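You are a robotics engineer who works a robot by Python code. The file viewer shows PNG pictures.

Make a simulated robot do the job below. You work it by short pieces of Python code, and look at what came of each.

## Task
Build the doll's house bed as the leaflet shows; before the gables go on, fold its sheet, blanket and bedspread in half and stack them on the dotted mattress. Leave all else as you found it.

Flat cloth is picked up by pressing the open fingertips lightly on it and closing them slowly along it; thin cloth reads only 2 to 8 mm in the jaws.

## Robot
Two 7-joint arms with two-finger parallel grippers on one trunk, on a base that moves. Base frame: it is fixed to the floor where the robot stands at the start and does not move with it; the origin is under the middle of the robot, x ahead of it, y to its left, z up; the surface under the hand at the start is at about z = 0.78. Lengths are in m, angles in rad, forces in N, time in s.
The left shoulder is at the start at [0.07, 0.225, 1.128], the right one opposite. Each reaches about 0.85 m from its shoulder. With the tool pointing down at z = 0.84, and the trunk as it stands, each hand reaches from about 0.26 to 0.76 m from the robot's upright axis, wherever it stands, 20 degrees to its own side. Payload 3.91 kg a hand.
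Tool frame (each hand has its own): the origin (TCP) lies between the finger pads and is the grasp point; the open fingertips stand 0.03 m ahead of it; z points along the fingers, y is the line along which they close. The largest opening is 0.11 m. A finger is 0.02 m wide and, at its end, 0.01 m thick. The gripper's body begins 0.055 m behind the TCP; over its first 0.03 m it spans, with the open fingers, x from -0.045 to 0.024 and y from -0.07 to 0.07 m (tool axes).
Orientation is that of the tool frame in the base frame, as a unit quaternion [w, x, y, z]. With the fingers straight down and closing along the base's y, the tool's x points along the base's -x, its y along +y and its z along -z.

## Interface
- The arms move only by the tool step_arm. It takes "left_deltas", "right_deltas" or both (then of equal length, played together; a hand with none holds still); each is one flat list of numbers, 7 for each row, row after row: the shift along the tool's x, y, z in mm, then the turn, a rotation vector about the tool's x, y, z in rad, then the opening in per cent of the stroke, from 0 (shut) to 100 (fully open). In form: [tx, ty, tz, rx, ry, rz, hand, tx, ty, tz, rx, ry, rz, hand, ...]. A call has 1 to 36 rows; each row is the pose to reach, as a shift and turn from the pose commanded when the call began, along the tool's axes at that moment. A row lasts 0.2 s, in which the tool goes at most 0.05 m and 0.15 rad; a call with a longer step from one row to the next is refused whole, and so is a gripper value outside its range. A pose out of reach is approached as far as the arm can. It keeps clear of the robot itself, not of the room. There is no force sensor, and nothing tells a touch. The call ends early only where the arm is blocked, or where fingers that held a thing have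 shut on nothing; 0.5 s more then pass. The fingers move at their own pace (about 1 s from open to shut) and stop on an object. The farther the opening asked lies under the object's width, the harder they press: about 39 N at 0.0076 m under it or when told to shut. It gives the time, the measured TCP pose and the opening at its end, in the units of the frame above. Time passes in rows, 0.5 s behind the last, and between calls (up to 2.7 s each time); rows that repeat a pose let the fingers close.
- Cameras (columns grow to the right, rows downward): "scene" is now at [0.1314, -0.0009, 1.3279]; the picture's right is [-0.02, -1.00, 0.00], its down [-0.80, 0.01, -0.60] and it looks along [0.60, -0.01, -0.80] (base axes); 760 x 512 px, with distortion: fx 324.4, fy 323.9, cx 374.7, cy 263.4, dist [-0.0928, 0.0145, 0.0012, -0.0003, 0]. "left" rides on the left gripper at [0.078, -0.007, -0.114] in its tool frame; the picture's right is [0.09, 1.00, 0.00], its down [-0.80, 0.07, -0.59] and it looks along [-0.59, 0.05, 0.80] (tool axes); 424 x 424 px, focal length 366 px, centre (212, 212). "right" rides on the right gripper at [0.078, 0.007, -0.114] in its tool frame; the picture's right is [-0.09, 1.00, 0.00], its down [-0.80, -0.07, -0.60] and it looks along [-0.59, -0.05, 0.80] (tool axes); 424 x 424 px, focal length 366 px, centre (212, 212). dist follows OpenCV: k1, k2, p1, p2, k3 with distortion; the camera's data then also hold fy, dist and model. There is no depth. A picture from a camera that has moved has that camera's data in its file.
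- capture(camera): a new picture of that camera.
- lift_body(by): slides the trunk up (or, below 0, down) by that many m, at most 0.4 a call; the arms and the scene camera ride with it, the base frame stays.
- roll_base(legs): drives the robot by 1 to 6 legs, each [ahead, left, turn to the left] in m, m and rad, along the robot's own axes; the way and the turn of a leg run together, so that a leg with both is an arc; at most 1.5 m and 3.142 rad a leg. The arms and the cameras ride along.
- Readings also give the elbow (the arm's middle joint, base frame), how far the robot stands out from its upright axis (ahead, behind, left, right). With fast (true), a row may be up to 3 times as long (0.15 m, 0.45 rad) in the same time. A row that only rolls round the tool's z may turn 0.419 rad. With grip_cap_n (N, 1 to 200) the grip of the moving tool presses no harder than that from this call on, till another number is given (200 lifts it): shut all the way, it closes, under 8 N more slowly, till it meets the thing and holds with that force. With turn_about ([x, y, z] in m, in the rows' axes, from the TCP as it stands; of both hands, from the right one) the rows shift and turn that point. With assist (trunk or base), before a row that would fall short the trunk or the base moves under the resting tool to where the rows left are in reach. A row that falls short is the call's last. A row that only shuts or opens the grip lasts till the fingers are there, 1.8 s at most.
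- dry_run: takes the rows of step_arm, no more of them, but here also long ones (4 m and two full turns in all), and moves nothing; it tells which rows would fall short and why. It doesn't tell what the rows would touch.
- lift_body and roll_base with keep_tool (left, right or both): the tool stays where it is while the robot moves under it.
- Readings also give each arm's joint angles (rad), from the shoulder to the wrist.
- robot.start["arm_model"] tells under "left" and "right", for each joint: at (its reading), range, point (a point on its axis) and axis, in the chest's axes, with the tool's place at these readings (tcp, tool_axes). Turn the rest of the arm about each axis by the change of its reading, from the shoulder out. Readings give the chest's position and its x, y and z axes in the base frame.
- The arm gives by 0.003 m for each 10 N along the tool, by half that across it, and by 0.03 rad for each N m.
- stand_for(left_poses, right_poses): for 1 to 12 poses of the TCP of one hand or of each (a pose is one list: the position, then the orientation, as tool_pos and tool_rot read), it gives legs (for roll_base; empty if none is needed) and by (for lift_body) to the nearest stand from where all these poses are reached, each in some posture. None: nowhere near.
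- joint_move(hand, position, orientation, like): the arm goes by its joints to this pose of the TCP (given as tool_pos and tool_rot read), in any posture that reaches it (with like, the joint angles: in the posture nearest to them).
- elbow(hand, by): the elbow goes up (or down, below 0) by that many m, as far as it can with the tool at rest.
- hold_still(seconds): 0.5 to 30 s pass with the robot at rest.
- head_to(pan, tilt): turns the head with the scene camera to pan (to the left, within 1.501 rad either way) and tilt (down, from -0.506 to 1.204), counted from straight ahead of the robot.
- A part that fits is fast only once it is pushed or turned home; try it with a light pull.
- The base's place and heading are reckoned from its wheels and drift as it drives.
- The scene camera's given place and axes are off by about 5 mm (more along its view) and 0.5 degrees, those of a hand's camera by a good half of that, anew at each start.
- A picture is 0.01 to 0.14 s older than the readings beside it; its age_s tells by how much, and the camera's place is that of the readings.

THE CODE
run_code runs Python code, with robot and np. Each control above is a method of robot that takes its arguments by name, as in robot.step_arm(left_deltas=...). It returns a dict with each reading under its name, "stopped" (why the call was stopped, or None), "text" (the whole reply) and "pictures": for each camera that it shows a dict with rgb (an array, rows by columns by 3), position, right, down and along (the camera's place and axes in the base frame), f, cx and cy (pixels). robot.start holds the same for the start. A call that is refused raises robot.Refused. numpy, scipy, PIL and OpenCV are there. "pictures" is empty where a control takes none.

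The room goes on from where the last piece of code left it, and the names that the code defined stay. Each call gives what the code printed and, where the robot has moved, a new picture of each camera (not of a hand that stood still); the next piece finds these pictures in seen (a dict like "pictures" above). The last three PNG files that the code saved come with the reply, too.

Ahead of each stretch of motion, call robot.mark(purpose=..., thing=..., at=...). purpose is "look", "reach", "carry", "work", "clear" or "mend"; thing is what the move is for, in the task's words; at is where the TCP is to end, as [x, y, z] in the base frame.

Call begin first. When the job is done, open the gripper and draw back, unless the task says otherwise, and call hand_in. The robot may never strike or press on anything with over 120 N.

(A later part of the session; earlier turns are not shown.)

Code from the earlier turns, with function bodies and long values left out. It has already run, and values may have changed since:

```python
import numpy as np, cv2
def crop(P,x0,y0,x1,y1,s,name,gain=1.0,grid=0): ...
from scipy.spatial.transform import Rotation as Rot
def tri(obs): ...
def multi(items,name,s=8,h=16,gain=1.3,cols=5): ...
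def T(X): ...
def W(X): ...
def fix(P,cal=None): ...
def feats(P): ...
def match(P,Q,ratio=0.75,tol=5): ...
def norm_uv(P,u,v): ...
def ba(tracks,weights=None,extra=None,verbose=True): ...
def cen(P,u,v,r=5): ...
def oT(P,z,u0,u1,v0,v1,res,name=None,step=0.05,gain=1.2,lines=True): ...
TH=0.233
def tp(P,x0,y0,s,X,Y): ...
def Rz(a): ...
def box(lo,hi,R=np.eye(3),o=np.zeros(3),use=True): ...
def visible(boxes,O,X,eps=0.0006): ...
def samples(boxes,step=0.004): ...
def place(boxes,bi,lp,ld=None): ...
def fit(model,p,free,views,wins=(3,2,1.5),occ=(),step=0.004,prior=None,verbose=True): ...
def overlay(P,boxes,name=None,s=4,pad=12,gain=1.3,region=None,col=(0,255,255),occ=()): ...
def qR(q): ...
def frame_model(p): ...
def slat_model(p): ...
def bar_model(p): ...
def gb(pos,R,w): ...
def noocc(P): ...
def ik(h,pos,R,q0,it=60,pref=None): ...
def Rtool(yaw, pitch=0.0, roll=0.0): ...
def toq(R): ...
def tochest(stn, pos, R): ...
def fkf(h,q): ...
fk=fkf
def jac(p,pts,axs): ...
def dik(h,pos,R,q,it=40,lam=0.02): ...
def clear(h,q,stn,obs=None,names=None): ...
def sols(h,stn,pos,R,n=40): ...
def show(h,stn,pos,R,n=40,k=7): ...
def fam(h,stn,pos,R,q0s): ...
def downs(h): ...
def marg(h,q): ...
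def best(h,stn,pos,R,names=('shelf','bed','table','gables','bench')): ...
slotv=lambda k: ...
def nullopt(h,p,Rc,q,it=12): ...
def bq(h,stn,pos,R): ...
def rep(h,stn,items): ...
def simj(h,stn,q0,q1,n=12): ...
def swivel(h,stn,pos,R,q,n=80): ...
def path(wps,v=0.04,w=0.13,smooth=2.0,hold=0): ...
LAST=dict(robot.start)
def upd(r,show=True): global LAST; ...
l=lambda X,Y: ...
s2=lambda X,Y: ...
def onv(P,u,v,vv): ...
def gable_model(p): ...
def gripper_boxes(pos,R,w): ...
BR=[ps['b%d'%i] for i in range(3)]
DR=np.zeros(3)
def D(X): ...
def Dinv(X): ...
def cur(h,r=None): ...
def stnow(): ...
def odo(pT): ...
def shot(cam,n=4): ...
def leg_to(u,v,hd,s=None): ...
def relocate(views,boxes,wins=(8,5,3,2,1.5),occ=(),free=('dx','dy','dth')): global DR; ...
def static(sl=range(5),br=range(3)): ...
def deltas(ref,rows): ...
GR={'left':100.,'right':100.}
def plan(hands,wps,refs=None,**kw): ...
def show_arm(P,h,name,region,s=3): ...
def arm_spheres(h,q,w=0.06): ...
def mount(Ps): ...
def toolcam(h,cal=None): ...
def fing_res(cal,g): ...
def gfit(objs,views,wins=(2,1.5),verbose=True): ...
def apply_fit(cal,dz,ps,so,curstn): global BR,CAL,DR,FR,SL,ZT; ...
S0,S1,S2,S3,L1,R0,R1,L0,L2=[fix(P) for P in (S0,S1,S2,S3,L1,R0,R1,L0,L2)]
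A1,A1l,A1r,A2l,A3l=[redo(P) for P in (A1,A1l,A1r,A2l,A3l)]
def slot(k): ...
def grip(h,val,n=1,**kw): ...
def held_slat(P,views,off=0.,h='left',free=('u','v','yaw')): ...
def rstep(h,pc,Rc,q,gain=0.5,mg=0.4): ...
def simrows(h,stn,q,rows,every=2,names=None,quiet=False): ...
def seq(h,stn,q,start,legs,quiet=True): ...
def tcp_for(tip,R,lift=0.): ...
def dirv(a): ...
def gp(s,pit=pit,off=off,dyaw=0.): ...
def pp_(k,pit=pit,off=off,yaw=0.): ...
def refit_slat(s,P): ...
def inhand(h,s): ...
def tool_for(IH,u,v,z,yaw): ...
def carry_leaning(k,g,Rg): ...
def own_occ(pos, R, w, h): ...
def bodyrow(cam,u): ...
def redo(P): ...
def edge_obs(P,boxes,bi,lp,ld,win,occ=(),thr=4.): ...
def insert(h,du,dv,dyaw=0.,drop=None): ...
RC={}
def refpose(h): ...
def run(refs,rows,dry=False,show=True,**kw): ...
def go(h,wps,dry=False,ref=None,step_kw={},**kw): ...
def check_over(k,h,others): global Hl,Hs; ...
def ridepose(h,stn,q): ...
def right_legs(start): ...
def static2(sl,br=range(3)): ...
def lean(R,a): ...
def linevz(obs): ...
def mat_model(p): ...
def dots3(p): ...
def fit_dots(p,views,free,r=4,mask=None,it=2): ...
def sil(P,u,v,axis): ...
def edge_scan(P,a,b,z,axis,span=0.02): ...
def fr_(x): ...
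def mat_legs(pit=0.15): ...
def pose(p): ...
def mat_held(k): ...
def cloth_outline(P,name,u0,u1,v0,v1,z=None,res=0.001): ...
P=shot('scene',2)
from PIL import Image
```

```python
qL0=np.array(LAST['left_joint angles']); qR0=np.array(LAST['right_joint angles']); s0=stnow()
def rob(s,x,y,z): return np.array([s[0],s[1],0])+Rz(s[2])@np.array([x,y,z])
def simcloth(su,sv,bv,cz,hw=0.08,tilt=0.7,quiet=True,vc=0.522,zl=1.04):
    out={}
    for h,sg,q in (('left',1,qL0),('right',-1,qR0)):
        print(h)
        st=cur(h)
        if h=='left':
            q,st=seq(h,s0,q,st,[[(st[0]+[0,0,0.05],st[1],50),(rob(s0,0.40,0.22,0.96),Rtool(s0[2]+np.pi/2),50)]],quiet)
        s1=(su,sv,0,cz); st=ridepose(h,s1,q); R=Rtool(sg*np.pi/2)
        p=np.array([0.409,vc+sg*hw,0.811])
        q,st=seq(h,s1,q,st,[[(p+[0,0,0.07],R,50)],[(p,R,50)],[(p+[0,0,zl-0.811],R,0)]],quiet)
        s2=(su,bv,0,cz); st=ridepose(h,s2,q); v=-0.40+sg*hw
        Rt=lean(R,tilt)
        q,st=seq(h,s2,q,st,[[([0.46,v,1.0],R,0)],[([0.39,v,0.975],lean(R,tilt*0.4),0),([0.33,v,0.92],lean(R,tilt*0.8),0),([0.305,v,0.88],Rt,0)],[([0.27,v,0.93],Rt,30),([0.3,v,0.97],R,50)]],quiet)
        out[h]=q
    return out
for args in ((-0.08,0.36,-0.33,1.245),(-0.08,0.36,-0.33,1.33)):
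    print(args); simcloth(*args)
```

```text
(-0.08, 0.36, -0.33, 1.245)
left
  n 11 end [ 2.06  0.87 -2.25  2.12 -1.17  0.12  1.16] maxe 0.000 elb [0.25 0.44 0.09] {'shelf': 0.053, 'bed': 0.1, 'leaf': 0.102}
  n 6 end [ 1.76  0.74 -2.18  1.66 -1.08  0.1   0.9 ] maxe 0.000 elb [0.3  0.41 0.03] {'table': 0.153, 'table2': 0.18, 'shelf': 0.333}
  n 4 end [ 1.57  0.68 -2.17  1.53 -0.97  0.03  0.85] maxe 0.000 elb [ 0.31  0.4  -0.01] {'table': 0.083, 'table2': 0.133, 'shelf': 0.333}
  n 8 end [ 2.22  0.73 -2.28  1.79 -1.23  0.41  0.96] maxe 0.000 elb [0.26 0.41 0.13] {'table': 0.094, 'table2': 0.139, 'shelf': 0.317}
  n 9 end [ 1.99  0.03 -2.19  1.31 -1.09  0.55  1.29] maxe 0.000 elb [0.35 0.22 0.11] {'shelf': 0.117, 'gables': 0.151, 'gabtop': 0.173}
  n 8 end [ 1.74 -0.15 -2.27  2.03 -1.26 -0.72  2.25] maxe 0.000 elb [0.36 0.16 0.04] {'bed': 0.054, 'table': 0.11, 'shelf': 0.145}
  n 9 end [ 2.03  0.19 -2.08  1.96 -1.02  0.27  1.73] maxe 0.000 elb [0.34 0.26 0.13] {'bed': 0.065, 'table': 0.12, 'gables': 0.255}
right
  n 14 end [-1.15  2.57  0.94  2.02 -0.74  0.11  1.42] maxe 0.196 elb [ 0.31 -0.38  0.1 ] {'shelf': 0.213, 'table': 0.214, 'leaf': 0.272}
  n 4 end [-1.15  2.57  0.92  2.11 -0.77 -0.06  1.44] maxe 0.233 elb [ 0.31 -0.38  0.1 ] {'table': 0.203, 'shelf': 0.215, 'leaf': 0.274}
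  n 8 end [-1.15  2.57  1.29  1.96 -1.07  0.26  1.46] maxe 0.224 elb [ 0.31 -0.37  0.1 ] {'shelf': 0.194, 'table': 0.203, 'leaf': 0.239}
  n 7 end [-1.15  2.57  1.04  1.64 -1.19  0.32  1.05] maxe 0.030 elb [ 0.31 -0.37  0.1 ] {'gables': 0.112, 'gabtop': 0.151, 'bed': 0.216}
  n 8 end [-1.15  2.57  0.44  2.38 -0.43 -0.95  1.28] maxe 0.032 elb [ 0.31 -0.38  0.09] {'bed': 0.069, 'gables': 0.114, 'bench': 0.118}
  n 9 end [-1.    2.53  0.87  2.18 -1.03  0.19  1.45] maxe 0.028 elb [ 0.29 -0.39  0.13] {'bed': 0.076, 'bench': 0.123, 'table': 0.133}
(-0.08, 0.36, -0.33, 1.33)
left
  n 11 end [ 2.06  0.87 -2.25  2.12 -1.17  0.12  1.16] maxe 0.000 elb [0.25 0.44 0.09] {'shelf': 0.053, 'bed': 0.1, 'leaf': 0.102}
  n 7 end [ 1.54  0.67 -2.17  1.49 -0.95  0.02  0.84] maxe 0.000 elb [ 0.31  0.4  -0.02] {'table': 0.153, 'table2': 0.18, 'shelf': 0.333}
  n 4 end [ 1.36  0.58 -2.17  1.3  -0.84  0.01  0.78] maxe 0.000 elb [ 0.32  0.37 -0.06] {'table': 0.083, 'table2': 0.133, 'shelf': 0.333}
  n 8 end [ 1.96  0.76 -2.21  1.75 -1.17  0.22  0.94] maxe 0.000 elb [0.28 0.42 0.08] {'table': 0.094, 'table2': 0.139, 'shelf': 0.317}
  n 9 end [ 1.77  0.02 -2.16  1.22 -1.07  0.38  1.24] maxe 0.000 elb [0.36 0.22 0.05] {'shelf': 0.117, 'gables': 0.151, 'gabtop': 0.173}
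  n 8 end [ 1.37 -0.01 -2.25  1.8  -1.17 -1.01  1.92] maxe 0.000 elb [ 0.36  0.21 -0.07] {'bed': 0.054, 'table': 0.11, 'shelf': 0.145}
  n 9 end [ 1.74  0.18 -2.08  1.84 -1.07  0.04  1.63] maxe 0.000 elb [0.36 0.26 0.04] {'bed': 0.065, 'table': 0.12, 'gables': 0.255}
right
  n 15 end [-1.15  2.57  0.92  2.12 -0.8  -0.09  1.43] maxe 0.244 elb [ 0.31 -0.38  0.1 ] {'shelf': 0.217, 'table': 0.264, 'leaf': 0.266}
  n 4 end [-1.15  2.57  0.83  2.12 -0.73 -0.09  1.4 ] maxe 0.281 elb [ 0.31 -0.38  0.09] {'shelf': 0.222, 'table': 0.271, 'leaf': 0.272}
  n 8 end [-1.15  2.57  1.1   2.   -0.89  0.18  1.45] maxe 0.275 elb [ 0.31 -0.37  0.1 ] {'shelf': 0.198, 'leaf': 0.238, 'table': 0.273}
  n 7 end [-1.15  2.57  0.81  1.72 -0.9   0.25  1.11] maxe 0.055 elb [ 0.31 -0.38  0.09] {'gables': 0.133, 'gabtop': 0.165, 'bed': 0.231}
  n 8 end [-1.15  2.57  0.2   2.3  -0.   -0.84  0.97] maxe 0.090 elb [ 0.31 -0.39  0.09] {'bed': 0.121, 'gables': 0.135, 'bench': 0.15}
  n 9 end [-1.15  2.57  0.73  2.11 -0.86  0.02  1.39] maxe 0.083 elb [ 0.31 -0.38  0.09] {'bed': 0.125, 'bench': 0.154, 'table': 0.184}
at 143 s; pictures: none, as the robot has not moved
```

```python
s1=(-0.08,0.36,0,1.245); h='right'
R=Rtool(-np.pi/2); p=np.array([0.409,0.442,0.811])
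for via in ([0.30,0.05,0.90],[0.36,0.08,0.90],[0.40,0.1,0.92],[0.38,0.15,0.89]):
    st=ridepose(h,s1,qR0); print(via,st[0])
    q,st=seq(h,s1,qR0,st,[[(via,R,50),(p+[0,0,0.07],R,50)]],True)
```

```text
[0.3, 0.05, 0.9] [0.2452 0.0116 1.0031]
  n 16 end [-1.15  2.57  0.94  2.02 -0.74  0.11  1.42] maxe 0.196 elb [ 0.31 -0.38  0.1 ] {'table': 0.167, 'shelf': 0.213, 'bed': 0.22}
[0.36, 0.08, 0.9] [0.2452 0.0116 1.0031]
  n 16 end [-1.15  2.57  0.94  2.02 -0.74  0.11  1.42] maxe 0.196 elb [ 0.31 -0.38  0.1 ] {'table': 0.169, 'shelf': 0.202, 'bed': 0.236}
[0.4, 0.1, 0.92] [0.2452 0.0116 1.0031]
  n 16 end [-1.15  2.57  0.94  2.02 -0.74  0.11  1.42] maxe 0.196 elb [ 0.31 -0.38  0.1 ] {'shelf': 0.169, 'table': 0.188, 'leaf': 0.216}
[0.38, 0.15, 0.89] [0.2452 0.0116 1.0031]
  n 15 end [-1.15  2.57  0.94  2.02 -0.74  0.11  1.42] maxe 0.196 elb [ 0.31 -0.38  0.1 ] {'table': 0.168, 'shelf': 0.196, 'leaf': 0.24}
at 143 s; pictures: none, as the robot has not moved
```

```python
def solveq(h,stn,p,R,seed,n=12):
    pc,Rc=tochest(stn,p,R); q=np.array(seed,float)
    q,e=dik(h,pc,Rc,q,200)
    for i in range(n): q,e=rstep(h,pc,Rc,q)
    return q,e
def jpath(h,stn,q0,q1,n=10):
    for t in np.linspace(0,1,n+1):
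        q=q0+(q1-q0)*t; p,R=ridepose(h,stn,q); c=clear(h,q,stn); kk=sorted(c,key=c.get)[:2]
        print(round(t,2),p.round(3),R[:,2].round(2),fk(h,q)[2][3].round(2),{a:round(float(c[a]),3) for a in kk})
for sv in (0.36,0.39):
    s1=(-0.08,sv,0,1.245)
    q1,e=solveq('right',s1,p+[0,0,0.09],R,[1.8,0.1,-2.2,1.4,-1.1,0.3,1.0]); print(q1.round(2),e)
    jpath('right',s1,qR0,q1)
    q,st=seq('right',s1,q1,ridepose('right',s1,q1),[[(p,R,50)],[(p+[0,0,0.23],R,0)]],True)
    for bv in (-0.30,-0.36):
        s2=(-0.08,bv,0,1.245); st=ridepose('right',s2,q); v=-0.48; tilt=0.7
        seq('right',s2,q,st,[[([0.46,v,1.0],R,0)],[([0.39,v,0.975],lean(R,tilt*0.4),0),([0.33,v,0.92],lean(R,tilt*0.8),0),([0.305,v,0.88],lean(R,tilt),0)],[([0.27,v,0.93],lean(R,tilt),30),([0.3,v,0.97],R,50)]],True)
```

```text
[ 1.7  -0.18 -2.09  1.17 -1.12  0.33  1.39] 3.5600514076880136e-05
0.0 [0.245 0.012 1.003] [ 0.    0.05 -1.  ] [ 0.08 -0.52  0.04] {'bed': 0.275, 'table': 0.276}
0.1 [0.264 0.044 0.975] [ 0.    0.27 -0.96] [ 0.09 -0.52 -0.01] {'bed': 0.231, 'table': 0.243}
0.2 [0.286 0.094 0.95 ] [-0.02  0.45 -0.89] [ 0.11 -0.52 -0.06] {'table': 0.208, 'bed': 0.21}
0.3 [0.307 0.159 0.933] [-0.07  0.59 -0.81] [ 0.15 -0.49 -0.11] {'table': 0.179, 'bed': 0.226}
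0.4 [0.321 0.231 0.924] [-0.15  0.66 -0.73] [ 0.2  -0.46 -0.13] {'table': 0.158, 'shelf': 0.213}
0.5 [0.325 0.302 0.919] [-0.25  0.67 -0.7 ] [ 0.25 -0.42 -0.14] {'table': 0.149, 'shelf': 0.185}
0.6 [0.323 0.364 0.913] [-0.33  0.61 -0.72] [ 0.29 -0.37 -0.13] {'table': 0.144, 'shelf': 0.168}
0.7 [0.321 0.41  0.904] [-0.36  0.5  -0.78] [ 0.33 -0.32 -0.1 ] {'table': 0.141, 'shelf': 0.163}
0.8 [0.329 0.436 0.893] [-0.33  0.35 -0.88] [ 0.36 -0.27 -0.06] {'table': 0.14, 'shelf': 0.178}
0.9 [0.358 0.444 0.888] [-0.21  0.18 -0.96] [ 0.37 -0.21 -0.02] {'table': 0.148, 'shelf': 0.206}
1.0 [0.409 0.442 0.901] [ 0.  0. -1.] [ 0.36 -0.15  0.03] {'table': 0.173, 'shelf': 0.208}
  n 5 end [ 1.46 -0.24 -2.12  0.95 -1.08  0.2   1.27] maxe 0.000 elb [ 0.35 -0.14 -0.04] {'table': 0.083, 'shelf': 0.211, 'table2': 0.224}
  n 8 end [ 2.06 -0.15 -2.07  1.3  -1.14  0.62  1.47] maxe 0.000 elb [ 0.33 -0.16  0.13] {'table': 0.094, 'shelf': 0.193, 'table2': 0.228}
  n 9 end [ 2.04  0.47 -2.24  1.54 -1.14  0.43  1.02] maxe 0.000 elb [ 0.32 -0.35  0.11] {'gables': 0.094, 'gabtop': 0.133, 'shelf': 0.139}
  n 8 end [ 1.58  0.98 -2.35  2.35 -0.41 -1.1   0.78] maxe 0.000 elb [ 0.24 -0.47 -0.01] {'bed': 0.054, 'gables': 0.1, 'table': 0.11}
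  n 9 end [ 2.05  0.78 -2.17  2.19 -1.18  0.13  1.33] maxe 0.000 elb [ 0.27 -0.43  0.09] {'bed': 0.065, 'table': 0.12, 'bench': 0.129}
  n 8 end [ 2.02  0.33 -2.22  1.5  -1.11  0.46  1.14] maxe 0.000 elb [ 0.33 -0.31  0.12] {'gables': 0.094, 'gabtop': 0.133, 'shelf': 0.152}
  n 8 end [ 1.61  0.46 -2.25  2.25 -1.13 -1.05  1.76] maxe 0.000 elb [ 0.34 -0.34  0.  ] {'bed': 0.054, 'gables': 0.1, 'table': 0.11}
  n 9 end [ 2.07  0.55 -2.17  2.15 -1.08  0.19  1.52] maxe 0.000 elb [ 0.3  -0.37  0.12] {'bed': 0.065, 'table': 0.12, 'bench': 0.129}
[ 1.72 -0.08 -2.1   1.28 -1.09  0.3   1.39] 3.4984388065183736e-05
0.0 [0.245 0.042 1.003] [ 0.    0.05 -1.  ] [ 0.08 -0.52  0.04] {'table': 0.276, 'bed': 0.287}
0.1 [0.263 0.074 0.976] [ 0.    0.26 -0.97] [ 0.09 -0.53 -0.01] {'table': 0.245, 'bed': 0.249}
0.2 [0.284 0.123 0.953] [-0.01  0.44 -0.9 ] [ 0.11 -0.52 -0.06] {'table': 0.212, 'bed': 0.234}
0.3 [0.304 0.185 0.938] [-0.06  0.57 -0.82] [ 0.15 -0.5  -0.1 ] {'table': 0.186, 'bed': 0.252}
0.4 [0.318 0.253 0.929] [-0.13  0.64 -0.75] [ 0.19 -0.47 -0.12] {'table': 0.166, 'shelf': 0.221}
0.5 [0.323 0.321 0.924] [-0.22  0.65 -0.72] [ 0.24 -0.43 -0.13] {'table': 0.158, 'shelf': 0.194}
0.6 [0.322 0.38  0.919] [-0.3   0.6  -0.74] [ 0.29 -0.39 -0.12] {'table': 0.153, 'shelf': 0.177}
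0.7 [0.321 0.423 0.91 ] [-0.33  0.5  -0.8 ] [ 0.33 -0.34 -0.09] {'table': 0.149, 'shelf': 0.171}
0.8 [0.33  0.446 0.898] [-0.3   0.35 -0.89] [ 0.35 -0.29 -0.05] {'table': 0.146, 'shelf': 0.186}
0.9 [0.358 0.451 0.891] [-0.19  0.18 -0.96] [ 0.37 -0.24 -0.01] {'table': 0.152, 'shelf': 0.21}
1.0 [0.409 0.442 0.901] [-0. -0. -1.] [ 0.36 -0.18  0.04] {'table': 0.173, 'shelf': 0.208}
  n 5 end [ 1.5  -0.14 -2.14  1.08 -1.04  0.19  1.29] maxe 0.000 elb [ 0.36 -0.17 -0.03] {'table': 0.083, 'shelf': 0.211, 'table2': 0.224}
  n 8 end [ 2.09 -0.06 -2.08  1.4  -1.12  0.6   1.47] maxe 0.000 elb [ 0.33 -0.19  0.14] {'table': 0.094, 'shelf': 0.193, 'table2': 0.228}
  n 9 end [ 2.04  0.47 -2.24  1.54 -1.14  0.43  1.02] maxe 0.000 elb [ 0.32 -0.35  0.11] {'gables': 0.094, 'gabtop': 0.133, 'shelf': 0.145}
  n 8 end [ 1.58  0.98 -2.35  2.35 -0.41 -1.1   0.78] maxe 0.000 elb [ 0.24 -0.47 -0.01] {'bed': 0.054, 'gables': 0.1, 'table': 0.11}
  n 9 end [ 2.05  0.78 -2.17  2.19 -1.18  0.13  1.33] maxe 0.000 elb [ 0.27 -0.43  0.09] {'bed': 0.065, 'table': 0.12, 'bench': 0.129}
  n 7 end [ 2.03  0.33 -2.22  1.5  -1.11  0.46  1.14] maxe 0.000 elb [ 0.33 -0.31  0.12] {'gables': 0.094, 'gabtop': 0.133, 'shelf': 0.165}
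  n 8 end [ 1.61  0.46 -2.25  2.25 -1.13 -1.05  1.76] maxe 0.000 elb [ 0.34 -0.34  0.  ] {'bed': 0.054, 'gables': 0.1, 'table': 0.11}
  n 9 end [ 2.07  0.55 -2.17  2.15 -1.08  0.19  1.52] maxe 0.000 elb [ 0.3  -0.37  0.12] {'bed': 0.065, 'table': 0.12, 'bench': 0.129}
at 143 s; pictures: none, as the robot has not moved
```

```python
st=cur('left'); s0=stnow()
tgt=rob(s0,0.39,0.22,0.96)
wps=[(st[0]+[0,0,0.055],st[1],GR['left']),(tgt,Rtool(s0[2]+np.pi/2),48)]
print(go('left',wps,dry=True))
robot.mark(purpose='clear',thing='mattress',at=odo(tgt))
go('left',wps)
lg=leg_to(-0.06,0.385,0.0); print(lg)
# check the sweep
for t in np.linspace(0,1,6):
    th=lg[2]*t; V=np.array([[np.sin(th),-(1-np.cos(th))],[1-np.cos(th),np.sin(th)]])/max(th,1e-9) if t>0 else np.eye(2)
    d=Rz(s0[2])[:2,:2]@(V@(np.array(lg[:2])*t)); s=(s0[0]+d[0],s0[1]+d[1],s0[2]+th,s0[3])
    print(np.round(s,3),[{a:round(float(c[a]),3) for a in sorted(c,key=c.get)[:2]} for c in (clear(h,np.array(LAST[h+'_joint angles']),s) for h in('left','right'))])
```

```text
every row is in reach
left joints allow a turn about the tool's z of: [4.189, -1.745]
left n 11 [0.4798 0.0115 0.96  ] err mm [ 0.2  0.4 -0. ] mrad [ 0.  4. -6.] w 0.0532 q [1.993, 0.927, -2.142, 2.157, -1.244, 0.086, 1.168] elb [0.51  0.285 1.315] {'shelf': 0.062, 'leaf': 0.094} cz 1.2449
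[-0.19396551987541516, 0.27384211715538437, 0.6399160660139389]
[ 0.035  0.068 -0.64   1.245] [{'shelf': 0.063, 'leaf': 0.094}, {'bed': 0.252, 'bench': 0.282}]
[ 0.033  0.135 -0.512  1.245] [{'shelf': 0.071, 'leaf': 0.131}, {'bed': 0.227, 'table': 0.282}]
[ 0.021  0.201 -0.384  1.245] [{'shelf': 0.107, 'leaf': 0.146}, {'bed': 0.217, 'table': 0.276}]
[ 0.002  0.265 -0.256  1.245] [{'shelf': 0.152, 'leaf': 0.206}, {'bed': 0.216, 'table': 0.275}]
[-0.026  0.326 -0.128  1.245] [{'table': 0.235, 'shelf': 0.248}, {'bed': 0.239, 'table': 0.275}]
[-0.061  0.383  0.     1.245] [{'table2': 0.224, 'table': 0.235}, {'table': 0.275, 'bed': 0.283}]
at 145 s; pictures: scene, left
```

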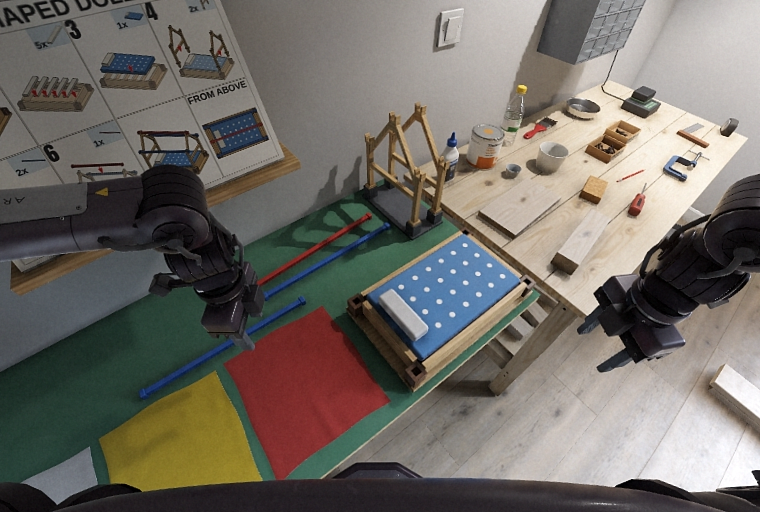

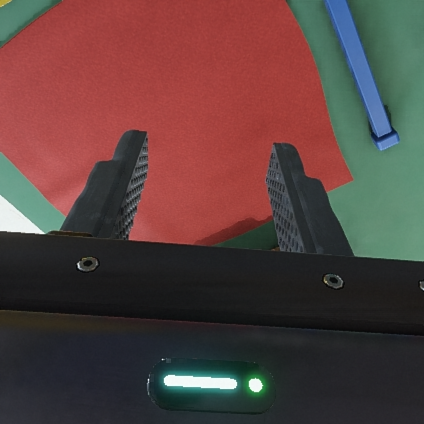

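```python
M1=shot('scene',8)
robot.mark(purpose='reach',thing='sheet',at=odo([0.409,0.602,0.811]))
upd(robot.roll_base(legs=[lg])); RC.clear()
M2=shot('scene',6); M2l=shot('left',4); M2r=shot('right',4)
a=oT(M2,ZT+0.0015,0.2,0.75,-0.2,0.72,0.0008,'o1.png')
```

```text
left [0.3247 0.6085 0.9597] z [-0.001 -0.006 -1.   ] x [-0.006  1.    -0.006] w 0.0532 q [1.99, 0.92, -2.14, 2.152, -1.244, 0.087, 1.169]
right [0.2681 0.0403 1.002 ] z [-0.001  0.045 -0.999] x [ 0.142 -0.989 -0.045] w 0.0548 q [0.042, 1.719, -0.038, 2.278, -1.445, 0.152, 0.578]
stn [-0.0655  0.3885  0.0101  1.2449] t 147.4
at 147 s; pictures: scene, right, left, o1.png
```

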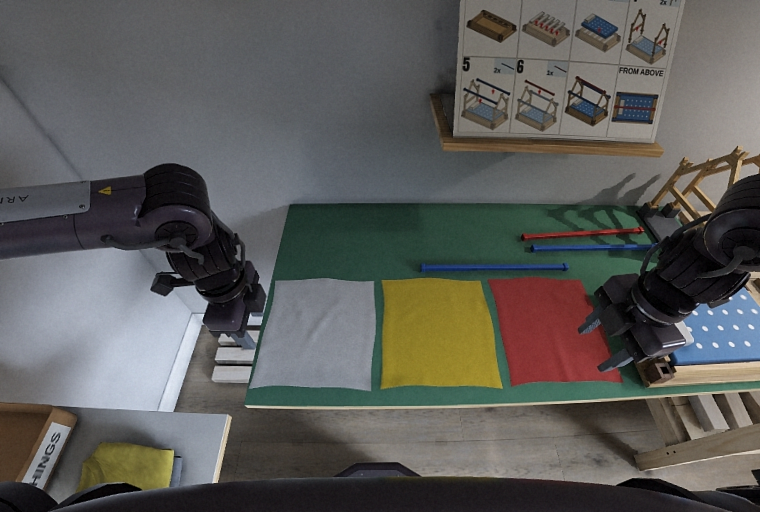

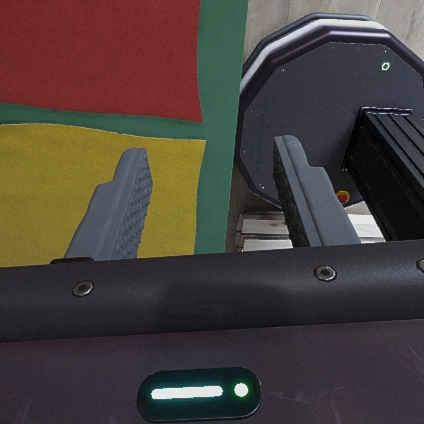

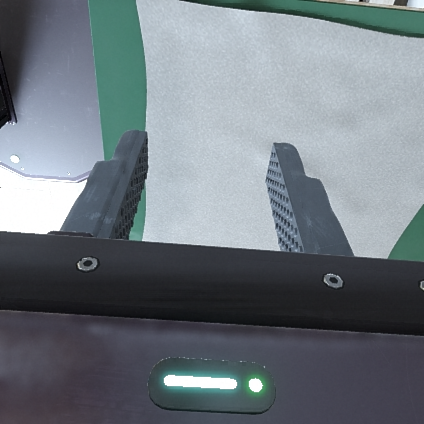

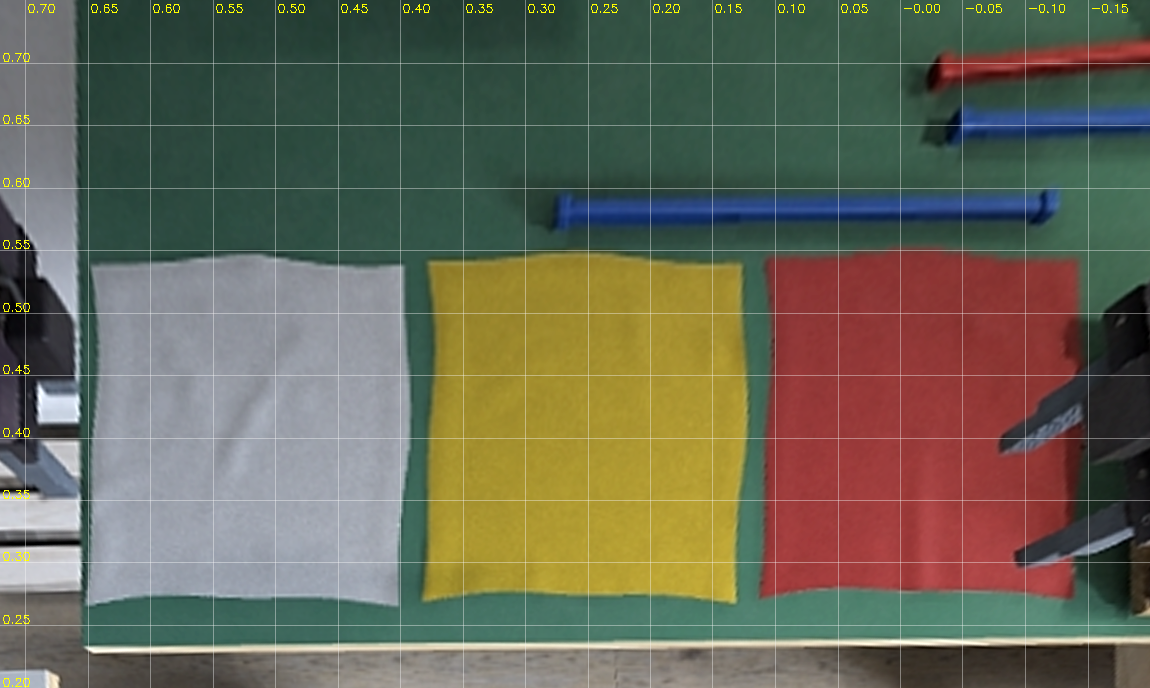

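```python
bx=sum([bar_model(BR[i]) for i in range(3)],[])
M2,=relocate([M2],bx,wins=(8,5,3,2,1.5))
M2l=redo(M2l); M2r=redo(M2r)
def edges(P,name,v0,v1,u0=0.245,u1=0.562):
    m,f=cloth_outline(P,name,u0,u1,v0,v1)
    rr,cc=np.nonzero(m); U,V=f(rr+0.5,cc+0.5)
    print(name,'centroid',U.mean().round(4),V.mean().round(4),'area',m.sum()*1e-6)
    vc=V.mean()
    for dv in (0.11,0.08,0.04,0,-0.04,-0.08,-0.11):
        s=abs(V-(vc+dv))<0.004
        if s.any(): print('  dv',dv,U[s].min().round(4),U[s].max().round(4),((U[s].min()+U[s].max())/2).round(4))
    for uu in (0.285,0.41,0.53):
        s=abs(U-uu)<0.004
        if s.any(): print('  u',uu,V[s].min().round(4),V[s].max().round(4),((V[s].min()+V[s].max())/2).round(4))
edges(M2,'white',0.385,0.654); edges(M2,'yellow',0.115,0.39); edges(S1,'yellow',0.115,0.39); edges(S1,'red',-0.155,0.12)
a=oT(M2,ZT+0.0015,0.2,0.75,-0.2,0.72,0.0008,'o1.png')
a=oT(M2l,ZT+0.0015,0.2,0.6,0.35,0.72,0.0005,'o2.png')
```

```text
{'dx': 0.003, 'dy': 0.0045, 'dth': 0.0115} n [337] med 0.19
DR [0.0003 0.0041 0.0018]
white centroid 0.4094 0.5197 area 0.066995
  dv 0.11 0.2745 0.5425 0.4085
  dv 0.08 0.2785 0.5435 0.411
  dv 0.04 0.2775 0.5465 0.412
  dv 0 0.2755 0.5495 0.4125
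  dv -0.04 0.2755 0.5445 0.41
  dv -0.08 0.2725 0.5395 0.406
  dv -0.11 0.2685 0.5395 0.404
  u 0.285 0.4025 0.6505 0.5265
  u 0.41 0.3915 0.6435 0.5175
  u 0.53 0.3945 0.6425 0.5185
yellow centroid 0.409 0.2501 area 0.066611
  dv 0.11 0.2745 0.5415 0.408
  dv 0.08 0.2785 0.5425 0.4105
  dv 0.04 0.2775 0.5465 0.412
  dv 0 0.2755 0.5485 0.412
  dv -0.04 0.2755 0.5425 0.409
  dv -0.08 0.2725 0.5385 0.4055
  dv -0.11 0.2685 0.5375 0.403
  u 0.285 0.1325 0.3805 0.2565
  u 0.41 0.1225 0.3745 0.2485
  u 0.53 0.1245 0.3735 0.249
yellow centroid 0.4092 0.2494 area 0.066199
  dv 0.11 0.2755 0.5415 0.4085
  dv 0.08 0.2795 0.5425 0.411
  dv 0.04 0.2785 0.5465 0.4125
  dv 0 0.2765 0.5475 0.412
  dv -0.04 0.2765 0.5435 0.41
  dv -0.08 0.2735 0.5385 0.406
  dv -0.11 0.2695 0.5375 0.4035
  u 0.285 0.1315 0.3795 0.2555
  u 0.41 0.1205 0.3725 0.2465
  u 0.53 0.1245 0.3715 0.248
red centroid 0.4089 -0.0203 area 0.066408
  dv 0.11 0.2745 0.5415 0.408
  dv 0.08 0.2785 0.5415 0.41
  dv 0.04 0.2775 0.5465 0.412
  dv 0 0.2755 0.5475 0.4115
  dv -0.04 0.2765 0.5435 0.41
  dv -0.08 0.2735 0.5385 0.406
  dv -0.11 0.2685 0.5375 0.403
  u 0.285 -0.1375 0.1095 -0.014
  u 0.41 -0.1485 0.1035 -0.0225
  u 0.53 -0.1445 0.1025 -0.021
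at 147 s; pictures: o1.png, o2.png
```

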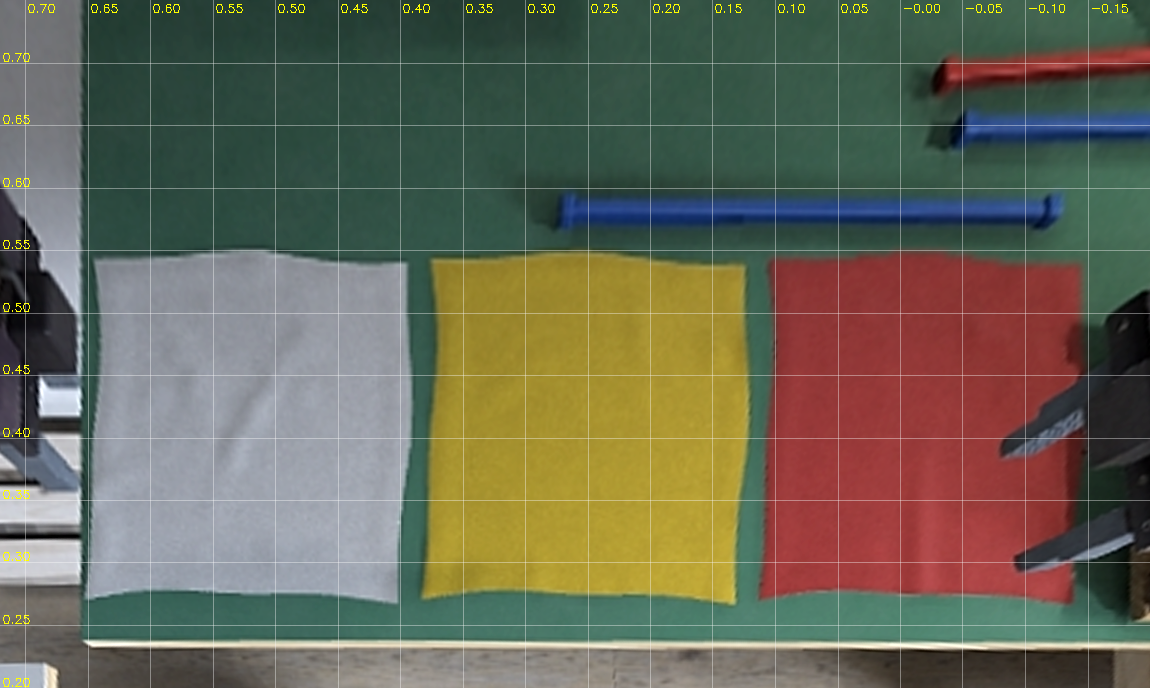

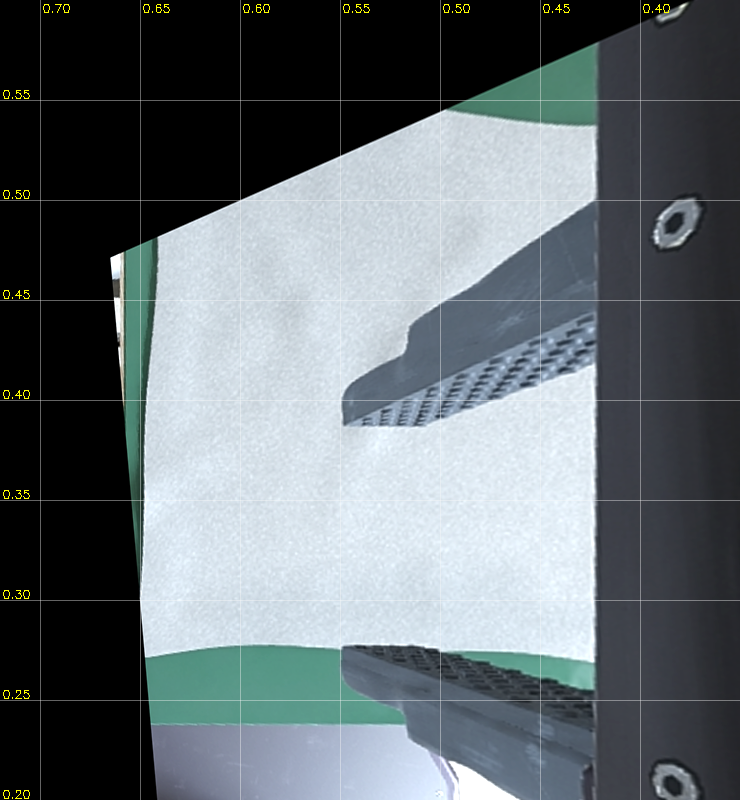

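```python
def quat_odo(R):
    x,y,z,w=Rot.from_matrix(Rz(TH-DR[2])@R).as_quat(); return [float(w),float(x),float(y),float(z)]
def jmove(h,p,R,like):
    r=upd(robot.joint_move(hand=h,position=odo(p),orientation=quat_odo(R),like=[float(x) for x in like])); RC.pop(h,None)
    print([l for l in r['text'].split('\n') if not any(l.startswith(k) for k in ('clock','left_','right_','trunk travel','robot x','stands out','chest','head pan'))]); return r
CY=-0.03
RL=Rtool(np.pi/2+CY); RR=Rtool(-np.pi/2+CY)
s1=stnow(); pR=np.array([0.406,0.438,0.811]); pL=np.array([0.411,0.598,0.811])
q1,e=solveq('right',s1,pR+[-0.02,0,0.10],RR,[1.72,-0.08,-2.1,1.28,-1.09,0.3,1.39]); print(q1.round(2),e)
jpath('right',s1,np.array(LAST['right_joint angles']),q1)
print(cur('left')[0])
robot.mark(purpose='reach',thing='sheet',at=odo(pR))
jmove('right',pR+[-0.02,0,0.10],RR,q1)
```

```text
[ 1.78 -0.02 -2.08  1.49 -1.07  0.26  1.55] 7.05492015125058e-05
0.0 [0.263 0.041 1.002] [ 0.    0.05 -1.  ] [ 0.08 -0.52  0.04] {'table': 0.274, 'bed': 0.286}
0.1 [0.279 0.077 0.978] [ 0.01  0.25 -0.97] [ 0.09 -0.53 -0.01] {'table': 0.246, 'bed': 0.252}
0.2 [0.299 0.128 0.959] [ 0.    0.42 -0.91] [ 0.11 -0.52 -0.06] {'table': 0.219, 'bed': 0.243}
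0.3 [0.317 0.192 0.948] [-0.04  0.55 -0.83] [ 0.14 -0.5  -0.09] {'table': 0.198, 'shelf': 0.24}
0.4 [0.329 0.261 0.945] [-0.11  0.63 -0.77] [ 0.19 -0.47 -0.12] {'table': 0.185, 'shelf': 0.217}
0.5 [0.331 0.329 0.946] [-0.19  0.64 -0.74] [ 0.24 -0.44 -0.12] {'table': 0.181, 'shelf': 0.194}
0.6 [0.326 0.387 0.945] [-0.26  0.6  -0.76] [ 0.29 -0.4  -0.11] {'shelf': 0.181, 'table': 0.181}
0.7 [0.32  0.429 0.937] [-0.3   0.5  -0.81] [ 0.33 -0.35 -0.08] {'table': 0.178, 'shelf': 0.18}
0.8 [0.322 0.451 0.924] [-0.28  0.36 -0.89] [ 0.35 -0.3  -0.04] {'table': 0.174, 'shelf': 0.199}
0.9 [0.342 0.453 0.911] [-0.18  0.19 -0.97] [ 0.37 -0.25  0.01] {'table': 0.173, 'shelf': 0.225}
1.0 [0.386 0.438 0.911] [ 0.  0. -1.] [ 0.36 -0.2   0.06] {'table': 0.183, 'shelf': 0.227}
[0.3292 0.6084 0.9597]
left [0.3304 0.6063 0.9597] z [-0.003 -0.002 -1.   ] x [ 0.007  1.    -0.002] w 0.0532 q [1.995, 0.925, -2.14, 2.162, -1.246, 0.086, 1.173]
right [0.3855 0.4379 0.9114] z [ 0.003 -0.    -1.   ] x [-0.031 -1.     0.   ] w 0.0548 q [1.761, -0.007, -2.028, 1.51, -1.122, 0.211, 1.552]
stn [-0.0591  0.3899 -0.002   1.2447] t 152.1
[]
at 152 s; pictures: scene, right
```

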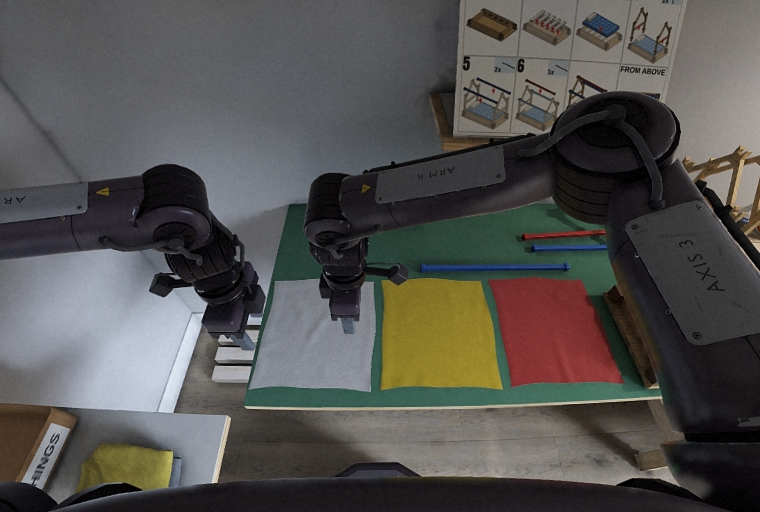

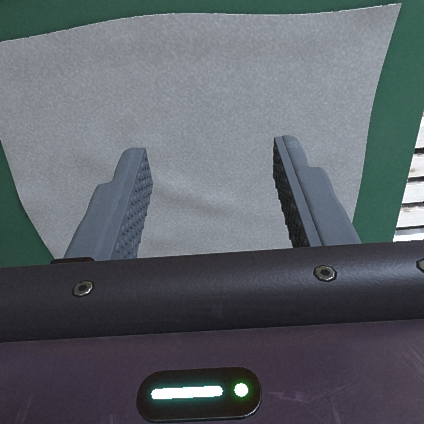

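```python
ZP={'left':ZT+0.030+0.0003,'right':ZT+0.030+0.0010}
pL[2]=ZP['left']; pR[2]=ZP['right']; G0=48
up=lambda p,d:np.array(p)+[0,0,d]
wps=[((up(pL,0.035),RL,G0),(up(pR,0.035),RR,G0)),((up(pL,0.008),RL,G0),(up(pR,0.008),RR,G0),{'v':0.02}),((pL,RL,G0),(pR,RR,G0),{'v':0.005})]
print(go(['left','right'],wps,dry=True))
go(['left','right'],wps)
```

```text
every row is in reach
left joints allow a turn about the tool's z of: [4.014, -2.269]
right joints allow a turn about the tool's z of: [1.92, -4.712]
left n 9 [0.4113 0.5977 0.8117] err mm [ 0.3 -0.3  0.6] mrad [-3. -2.  1.] w 0.0532 q [1.583, 0.656, -2.169, 1.625, -0.976, -0.023, 0.932] elb [0.259 0.783 1.238] {'table': 0.088, 'table2': 0.138} cz 1.2463
right n 9 [0.4065 0.438  0.8117] err mm [ 0.5  0.  -0.1] mrad [-4.  2. -1.] w 0.0508 q [1.541, -0.106, -2.162, 1.234, -1.004, 0.154, 1.424] elb [0.306 0.211 1.227] {'table': 0.087, 'shelf': 0.225} cz 1.2463
at 155 s; pictures: scene, right, left
```

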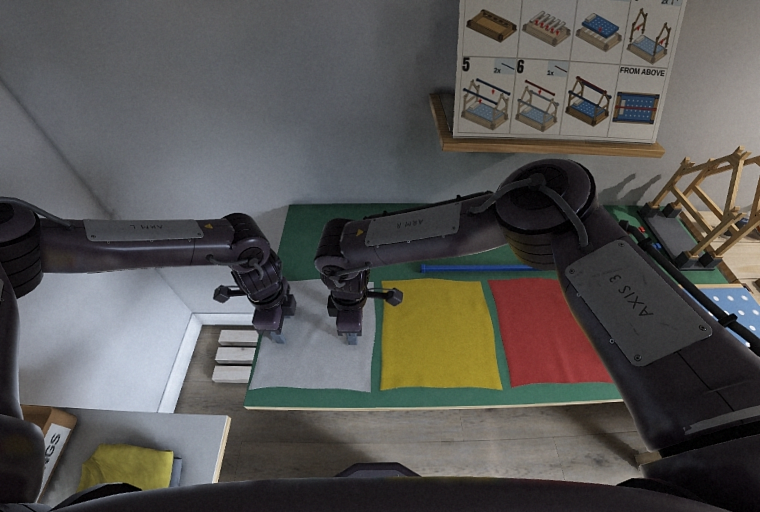

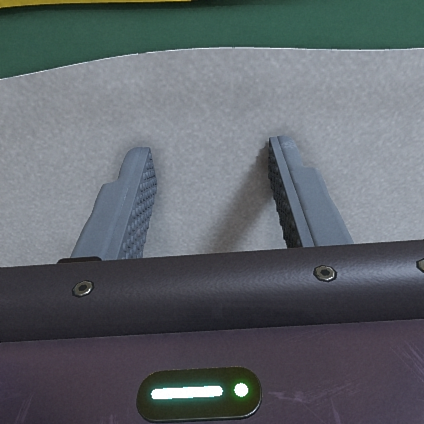

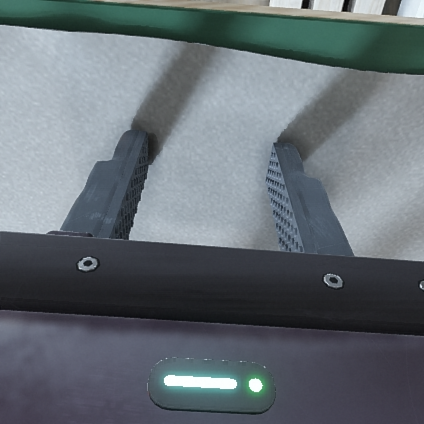

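```python
pL[2]=0.8102; pR[2]=0.8102
robot.mark(purpose='work',thing='sheet',at=odo(pL))
refs={h:refpose(h) for h in ('left','right')}
gs=[48,43,38,33,28,23,18,13,8,0,0,0]
rows={'left':[(pL,RL,g) for g in gs],'right':[(pR,RR,g) for g in gs]}
rows['right'][0]=(pR,RR,46)
run(refs,rows)
```

```text
left joints allow a turn about the tool's z of: [4.014, -2.269]
right joints allow a turn about the tool's z of: [1.92, -4.712]
left n 12 [0.4096 0.5977 0.8115] err mm [-1.4 -0.3  1.3] mrad [-1.  2.  1.] w 0.0024 q [1.58, 0.654, -2.168, 1.621, -0.977, -0.021, 0.932] elb [0.259 0.783 1.238] {'table': 0.087, 'table2': 0.136} cz 1.2463
right n 12 [0.4043 0.4393 0.8119] err mm [-1.7  1.3  1.7] mrad [8. 3. 1.] w 0.0024 q [1.539, -0.099, -2.157, 1.239, -0.995, 0.152, 1.421] elb [0.305 0.209 1.226] {'table': 0.087, 'table2': 0.225} cz 1.2463
at 163 s; pictures: scene, right, left
```

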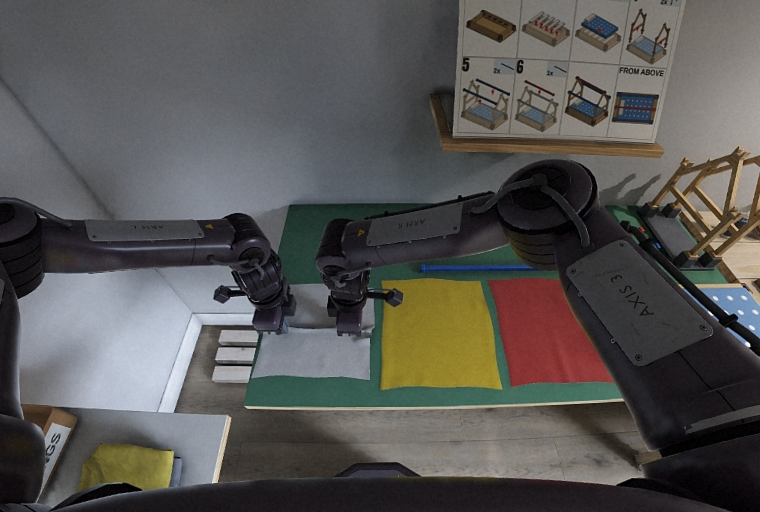

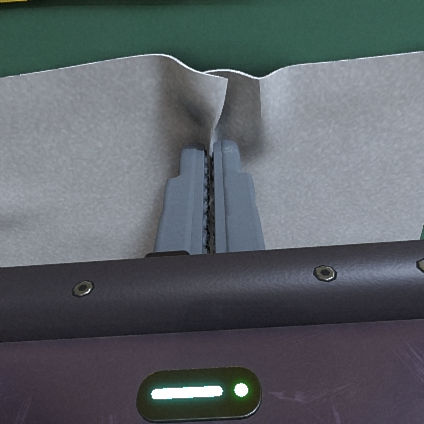

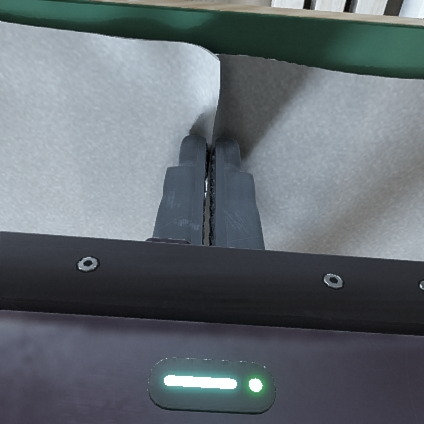

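```python
M3=shot('scene',6); M3l=shot('left',3); M3r=shot('right',3)
a=oT(M3,ZT+0.0015,0.22,0.6,0.33,0.70,0.0005,'o1.png',step=0.025)
print(cur('left')[0],cur('right')[0])
```

```text
[0.4096 0.5977 0.8115] [0.4043 0.4393 0.8119]
at 163 s; pictures: o1.png
```

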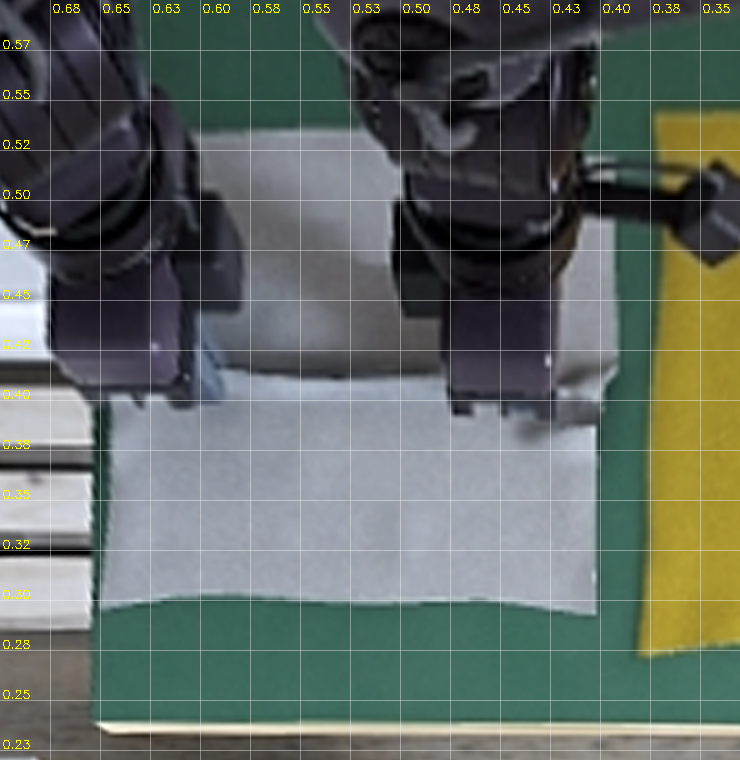

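```python
s1=stnow()
RL0=Rtool(np.pi/2); RR0=Rtool(-np.pi/2)
pl,pr=cur('left')[0],cur('right')[0]; hw=np.linalg.norm((pl-pr)[:2])/2; print(hw)
vc=s1[1]-0.06
eL=np.array([0.43,vc+hw,1.035]); eR=np.array([0.43,vc-hw,1.035])
wps=[((up(pl,0.03),RL,0),(up(pr,0.03),RR,0),{'v':0.015}),((up(pl,0.15),RL,0),(up(pr,0.15),RR,0),{'v':0.025}),((eL,RL0,0),(eR,RR0,0),{'v':0.03})]
print(go(['left','right'],wps,dry=True))
robot.mark(purpose='work',thing='sheet',at=odo(eL))
go(['left','right'],wps,smooth=3)
M4=shot('scene',6)
crop(M4,250,130,520,380,4,'o1.png',1.5)
```

```text
0.0792407250093032
every row is in reach
left joints allow a turn about the tool's z of: [4.712, -1.745]
right joints allow a turn about the tool's z of: [1.92, -4.363]
left n 17 [0.4304 0.4088 1.0324] err mm [ 0.4 -0.3 -2.6] mrad [ 0.  0. -3.] w 0.0024 q [2.039, 0.197, -2.011, 1.588, -1.218, 0.447, 1.37] elb [0.279 0.653 1.371] {'shelf': 0.156, 'leaf': 0.205} cz 1.2447
right n 17 [0.4321 0.2497 1.0329] err mm [ 2.1 -0.9 -2.1] mrad [-3.  0. -3.] w 0.0024 q [2.068, 0.52, -2.059, 1.747, -1.272, 0.377, 1.178] elb [0.25  0.029 1.365] {'shelf': 0.124, 'leaf': 0.17} cz 1.2447
at 168 s; pictures: scene, right, left, o1.png
```

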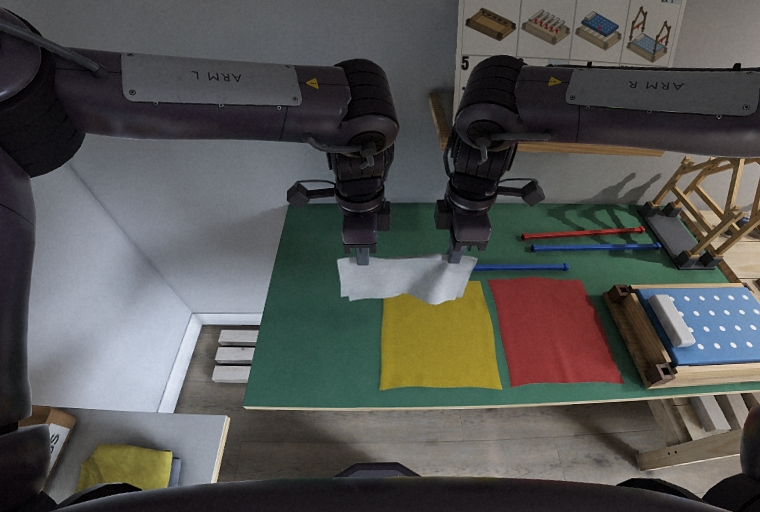

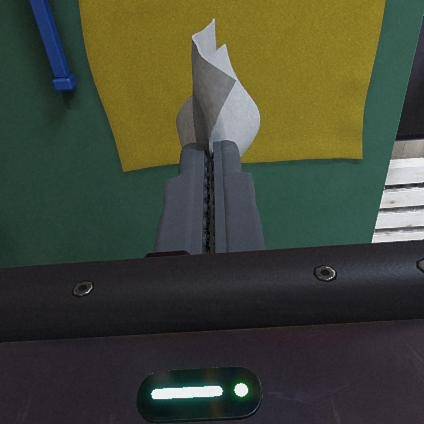

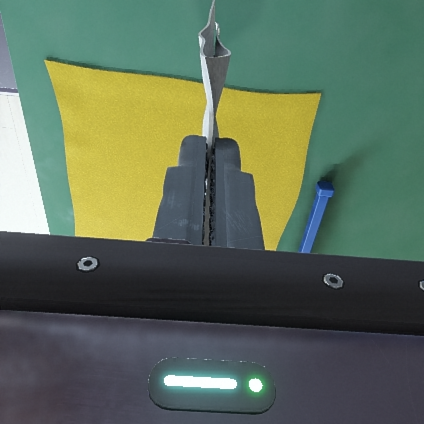

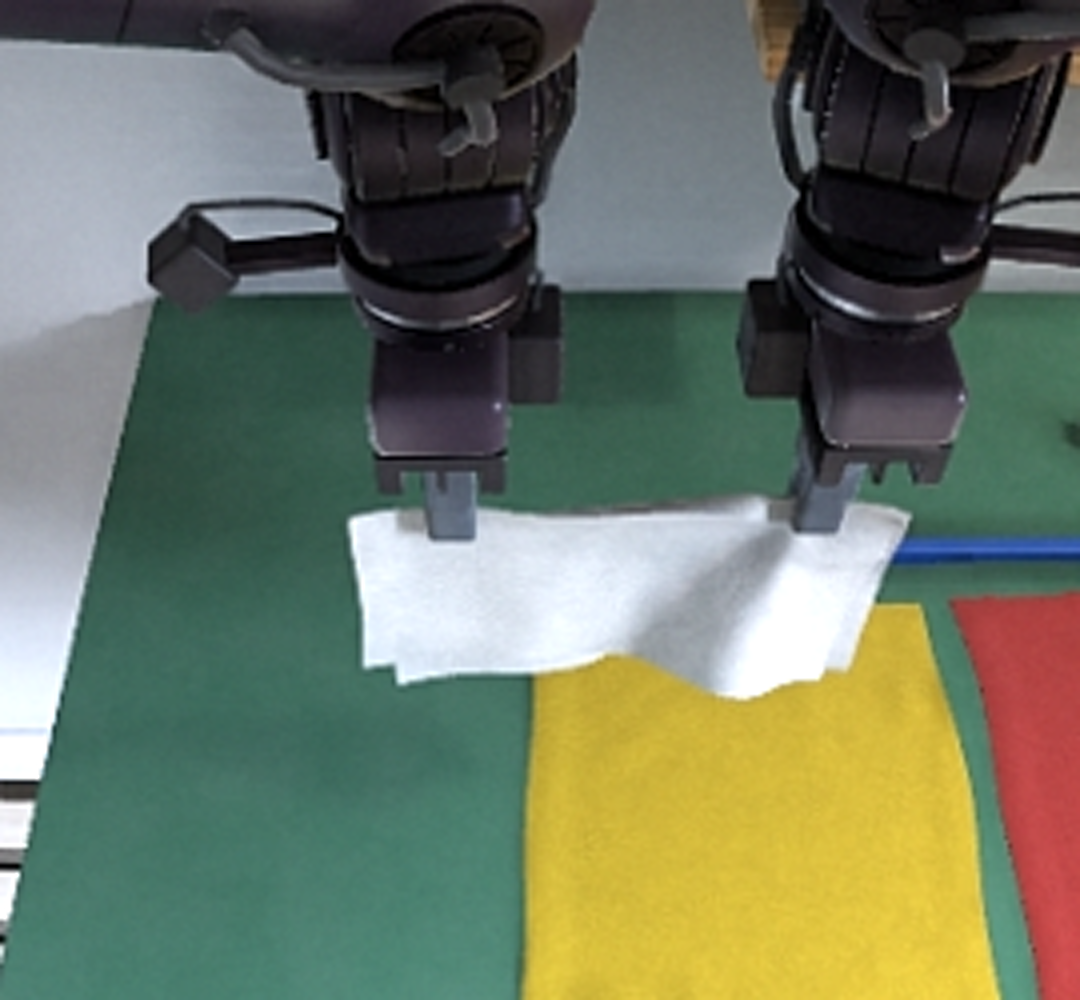

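```python
M4l=shot('left',3); M4r=shot('right',3)
crop(M4r,150,0,290,200,5,'o2.png',1.3); crop(M4l,150,0,290,200,5,'o3.png',1.0)
```

```text
at 168 s; pictures: o2.png, o3.png
```

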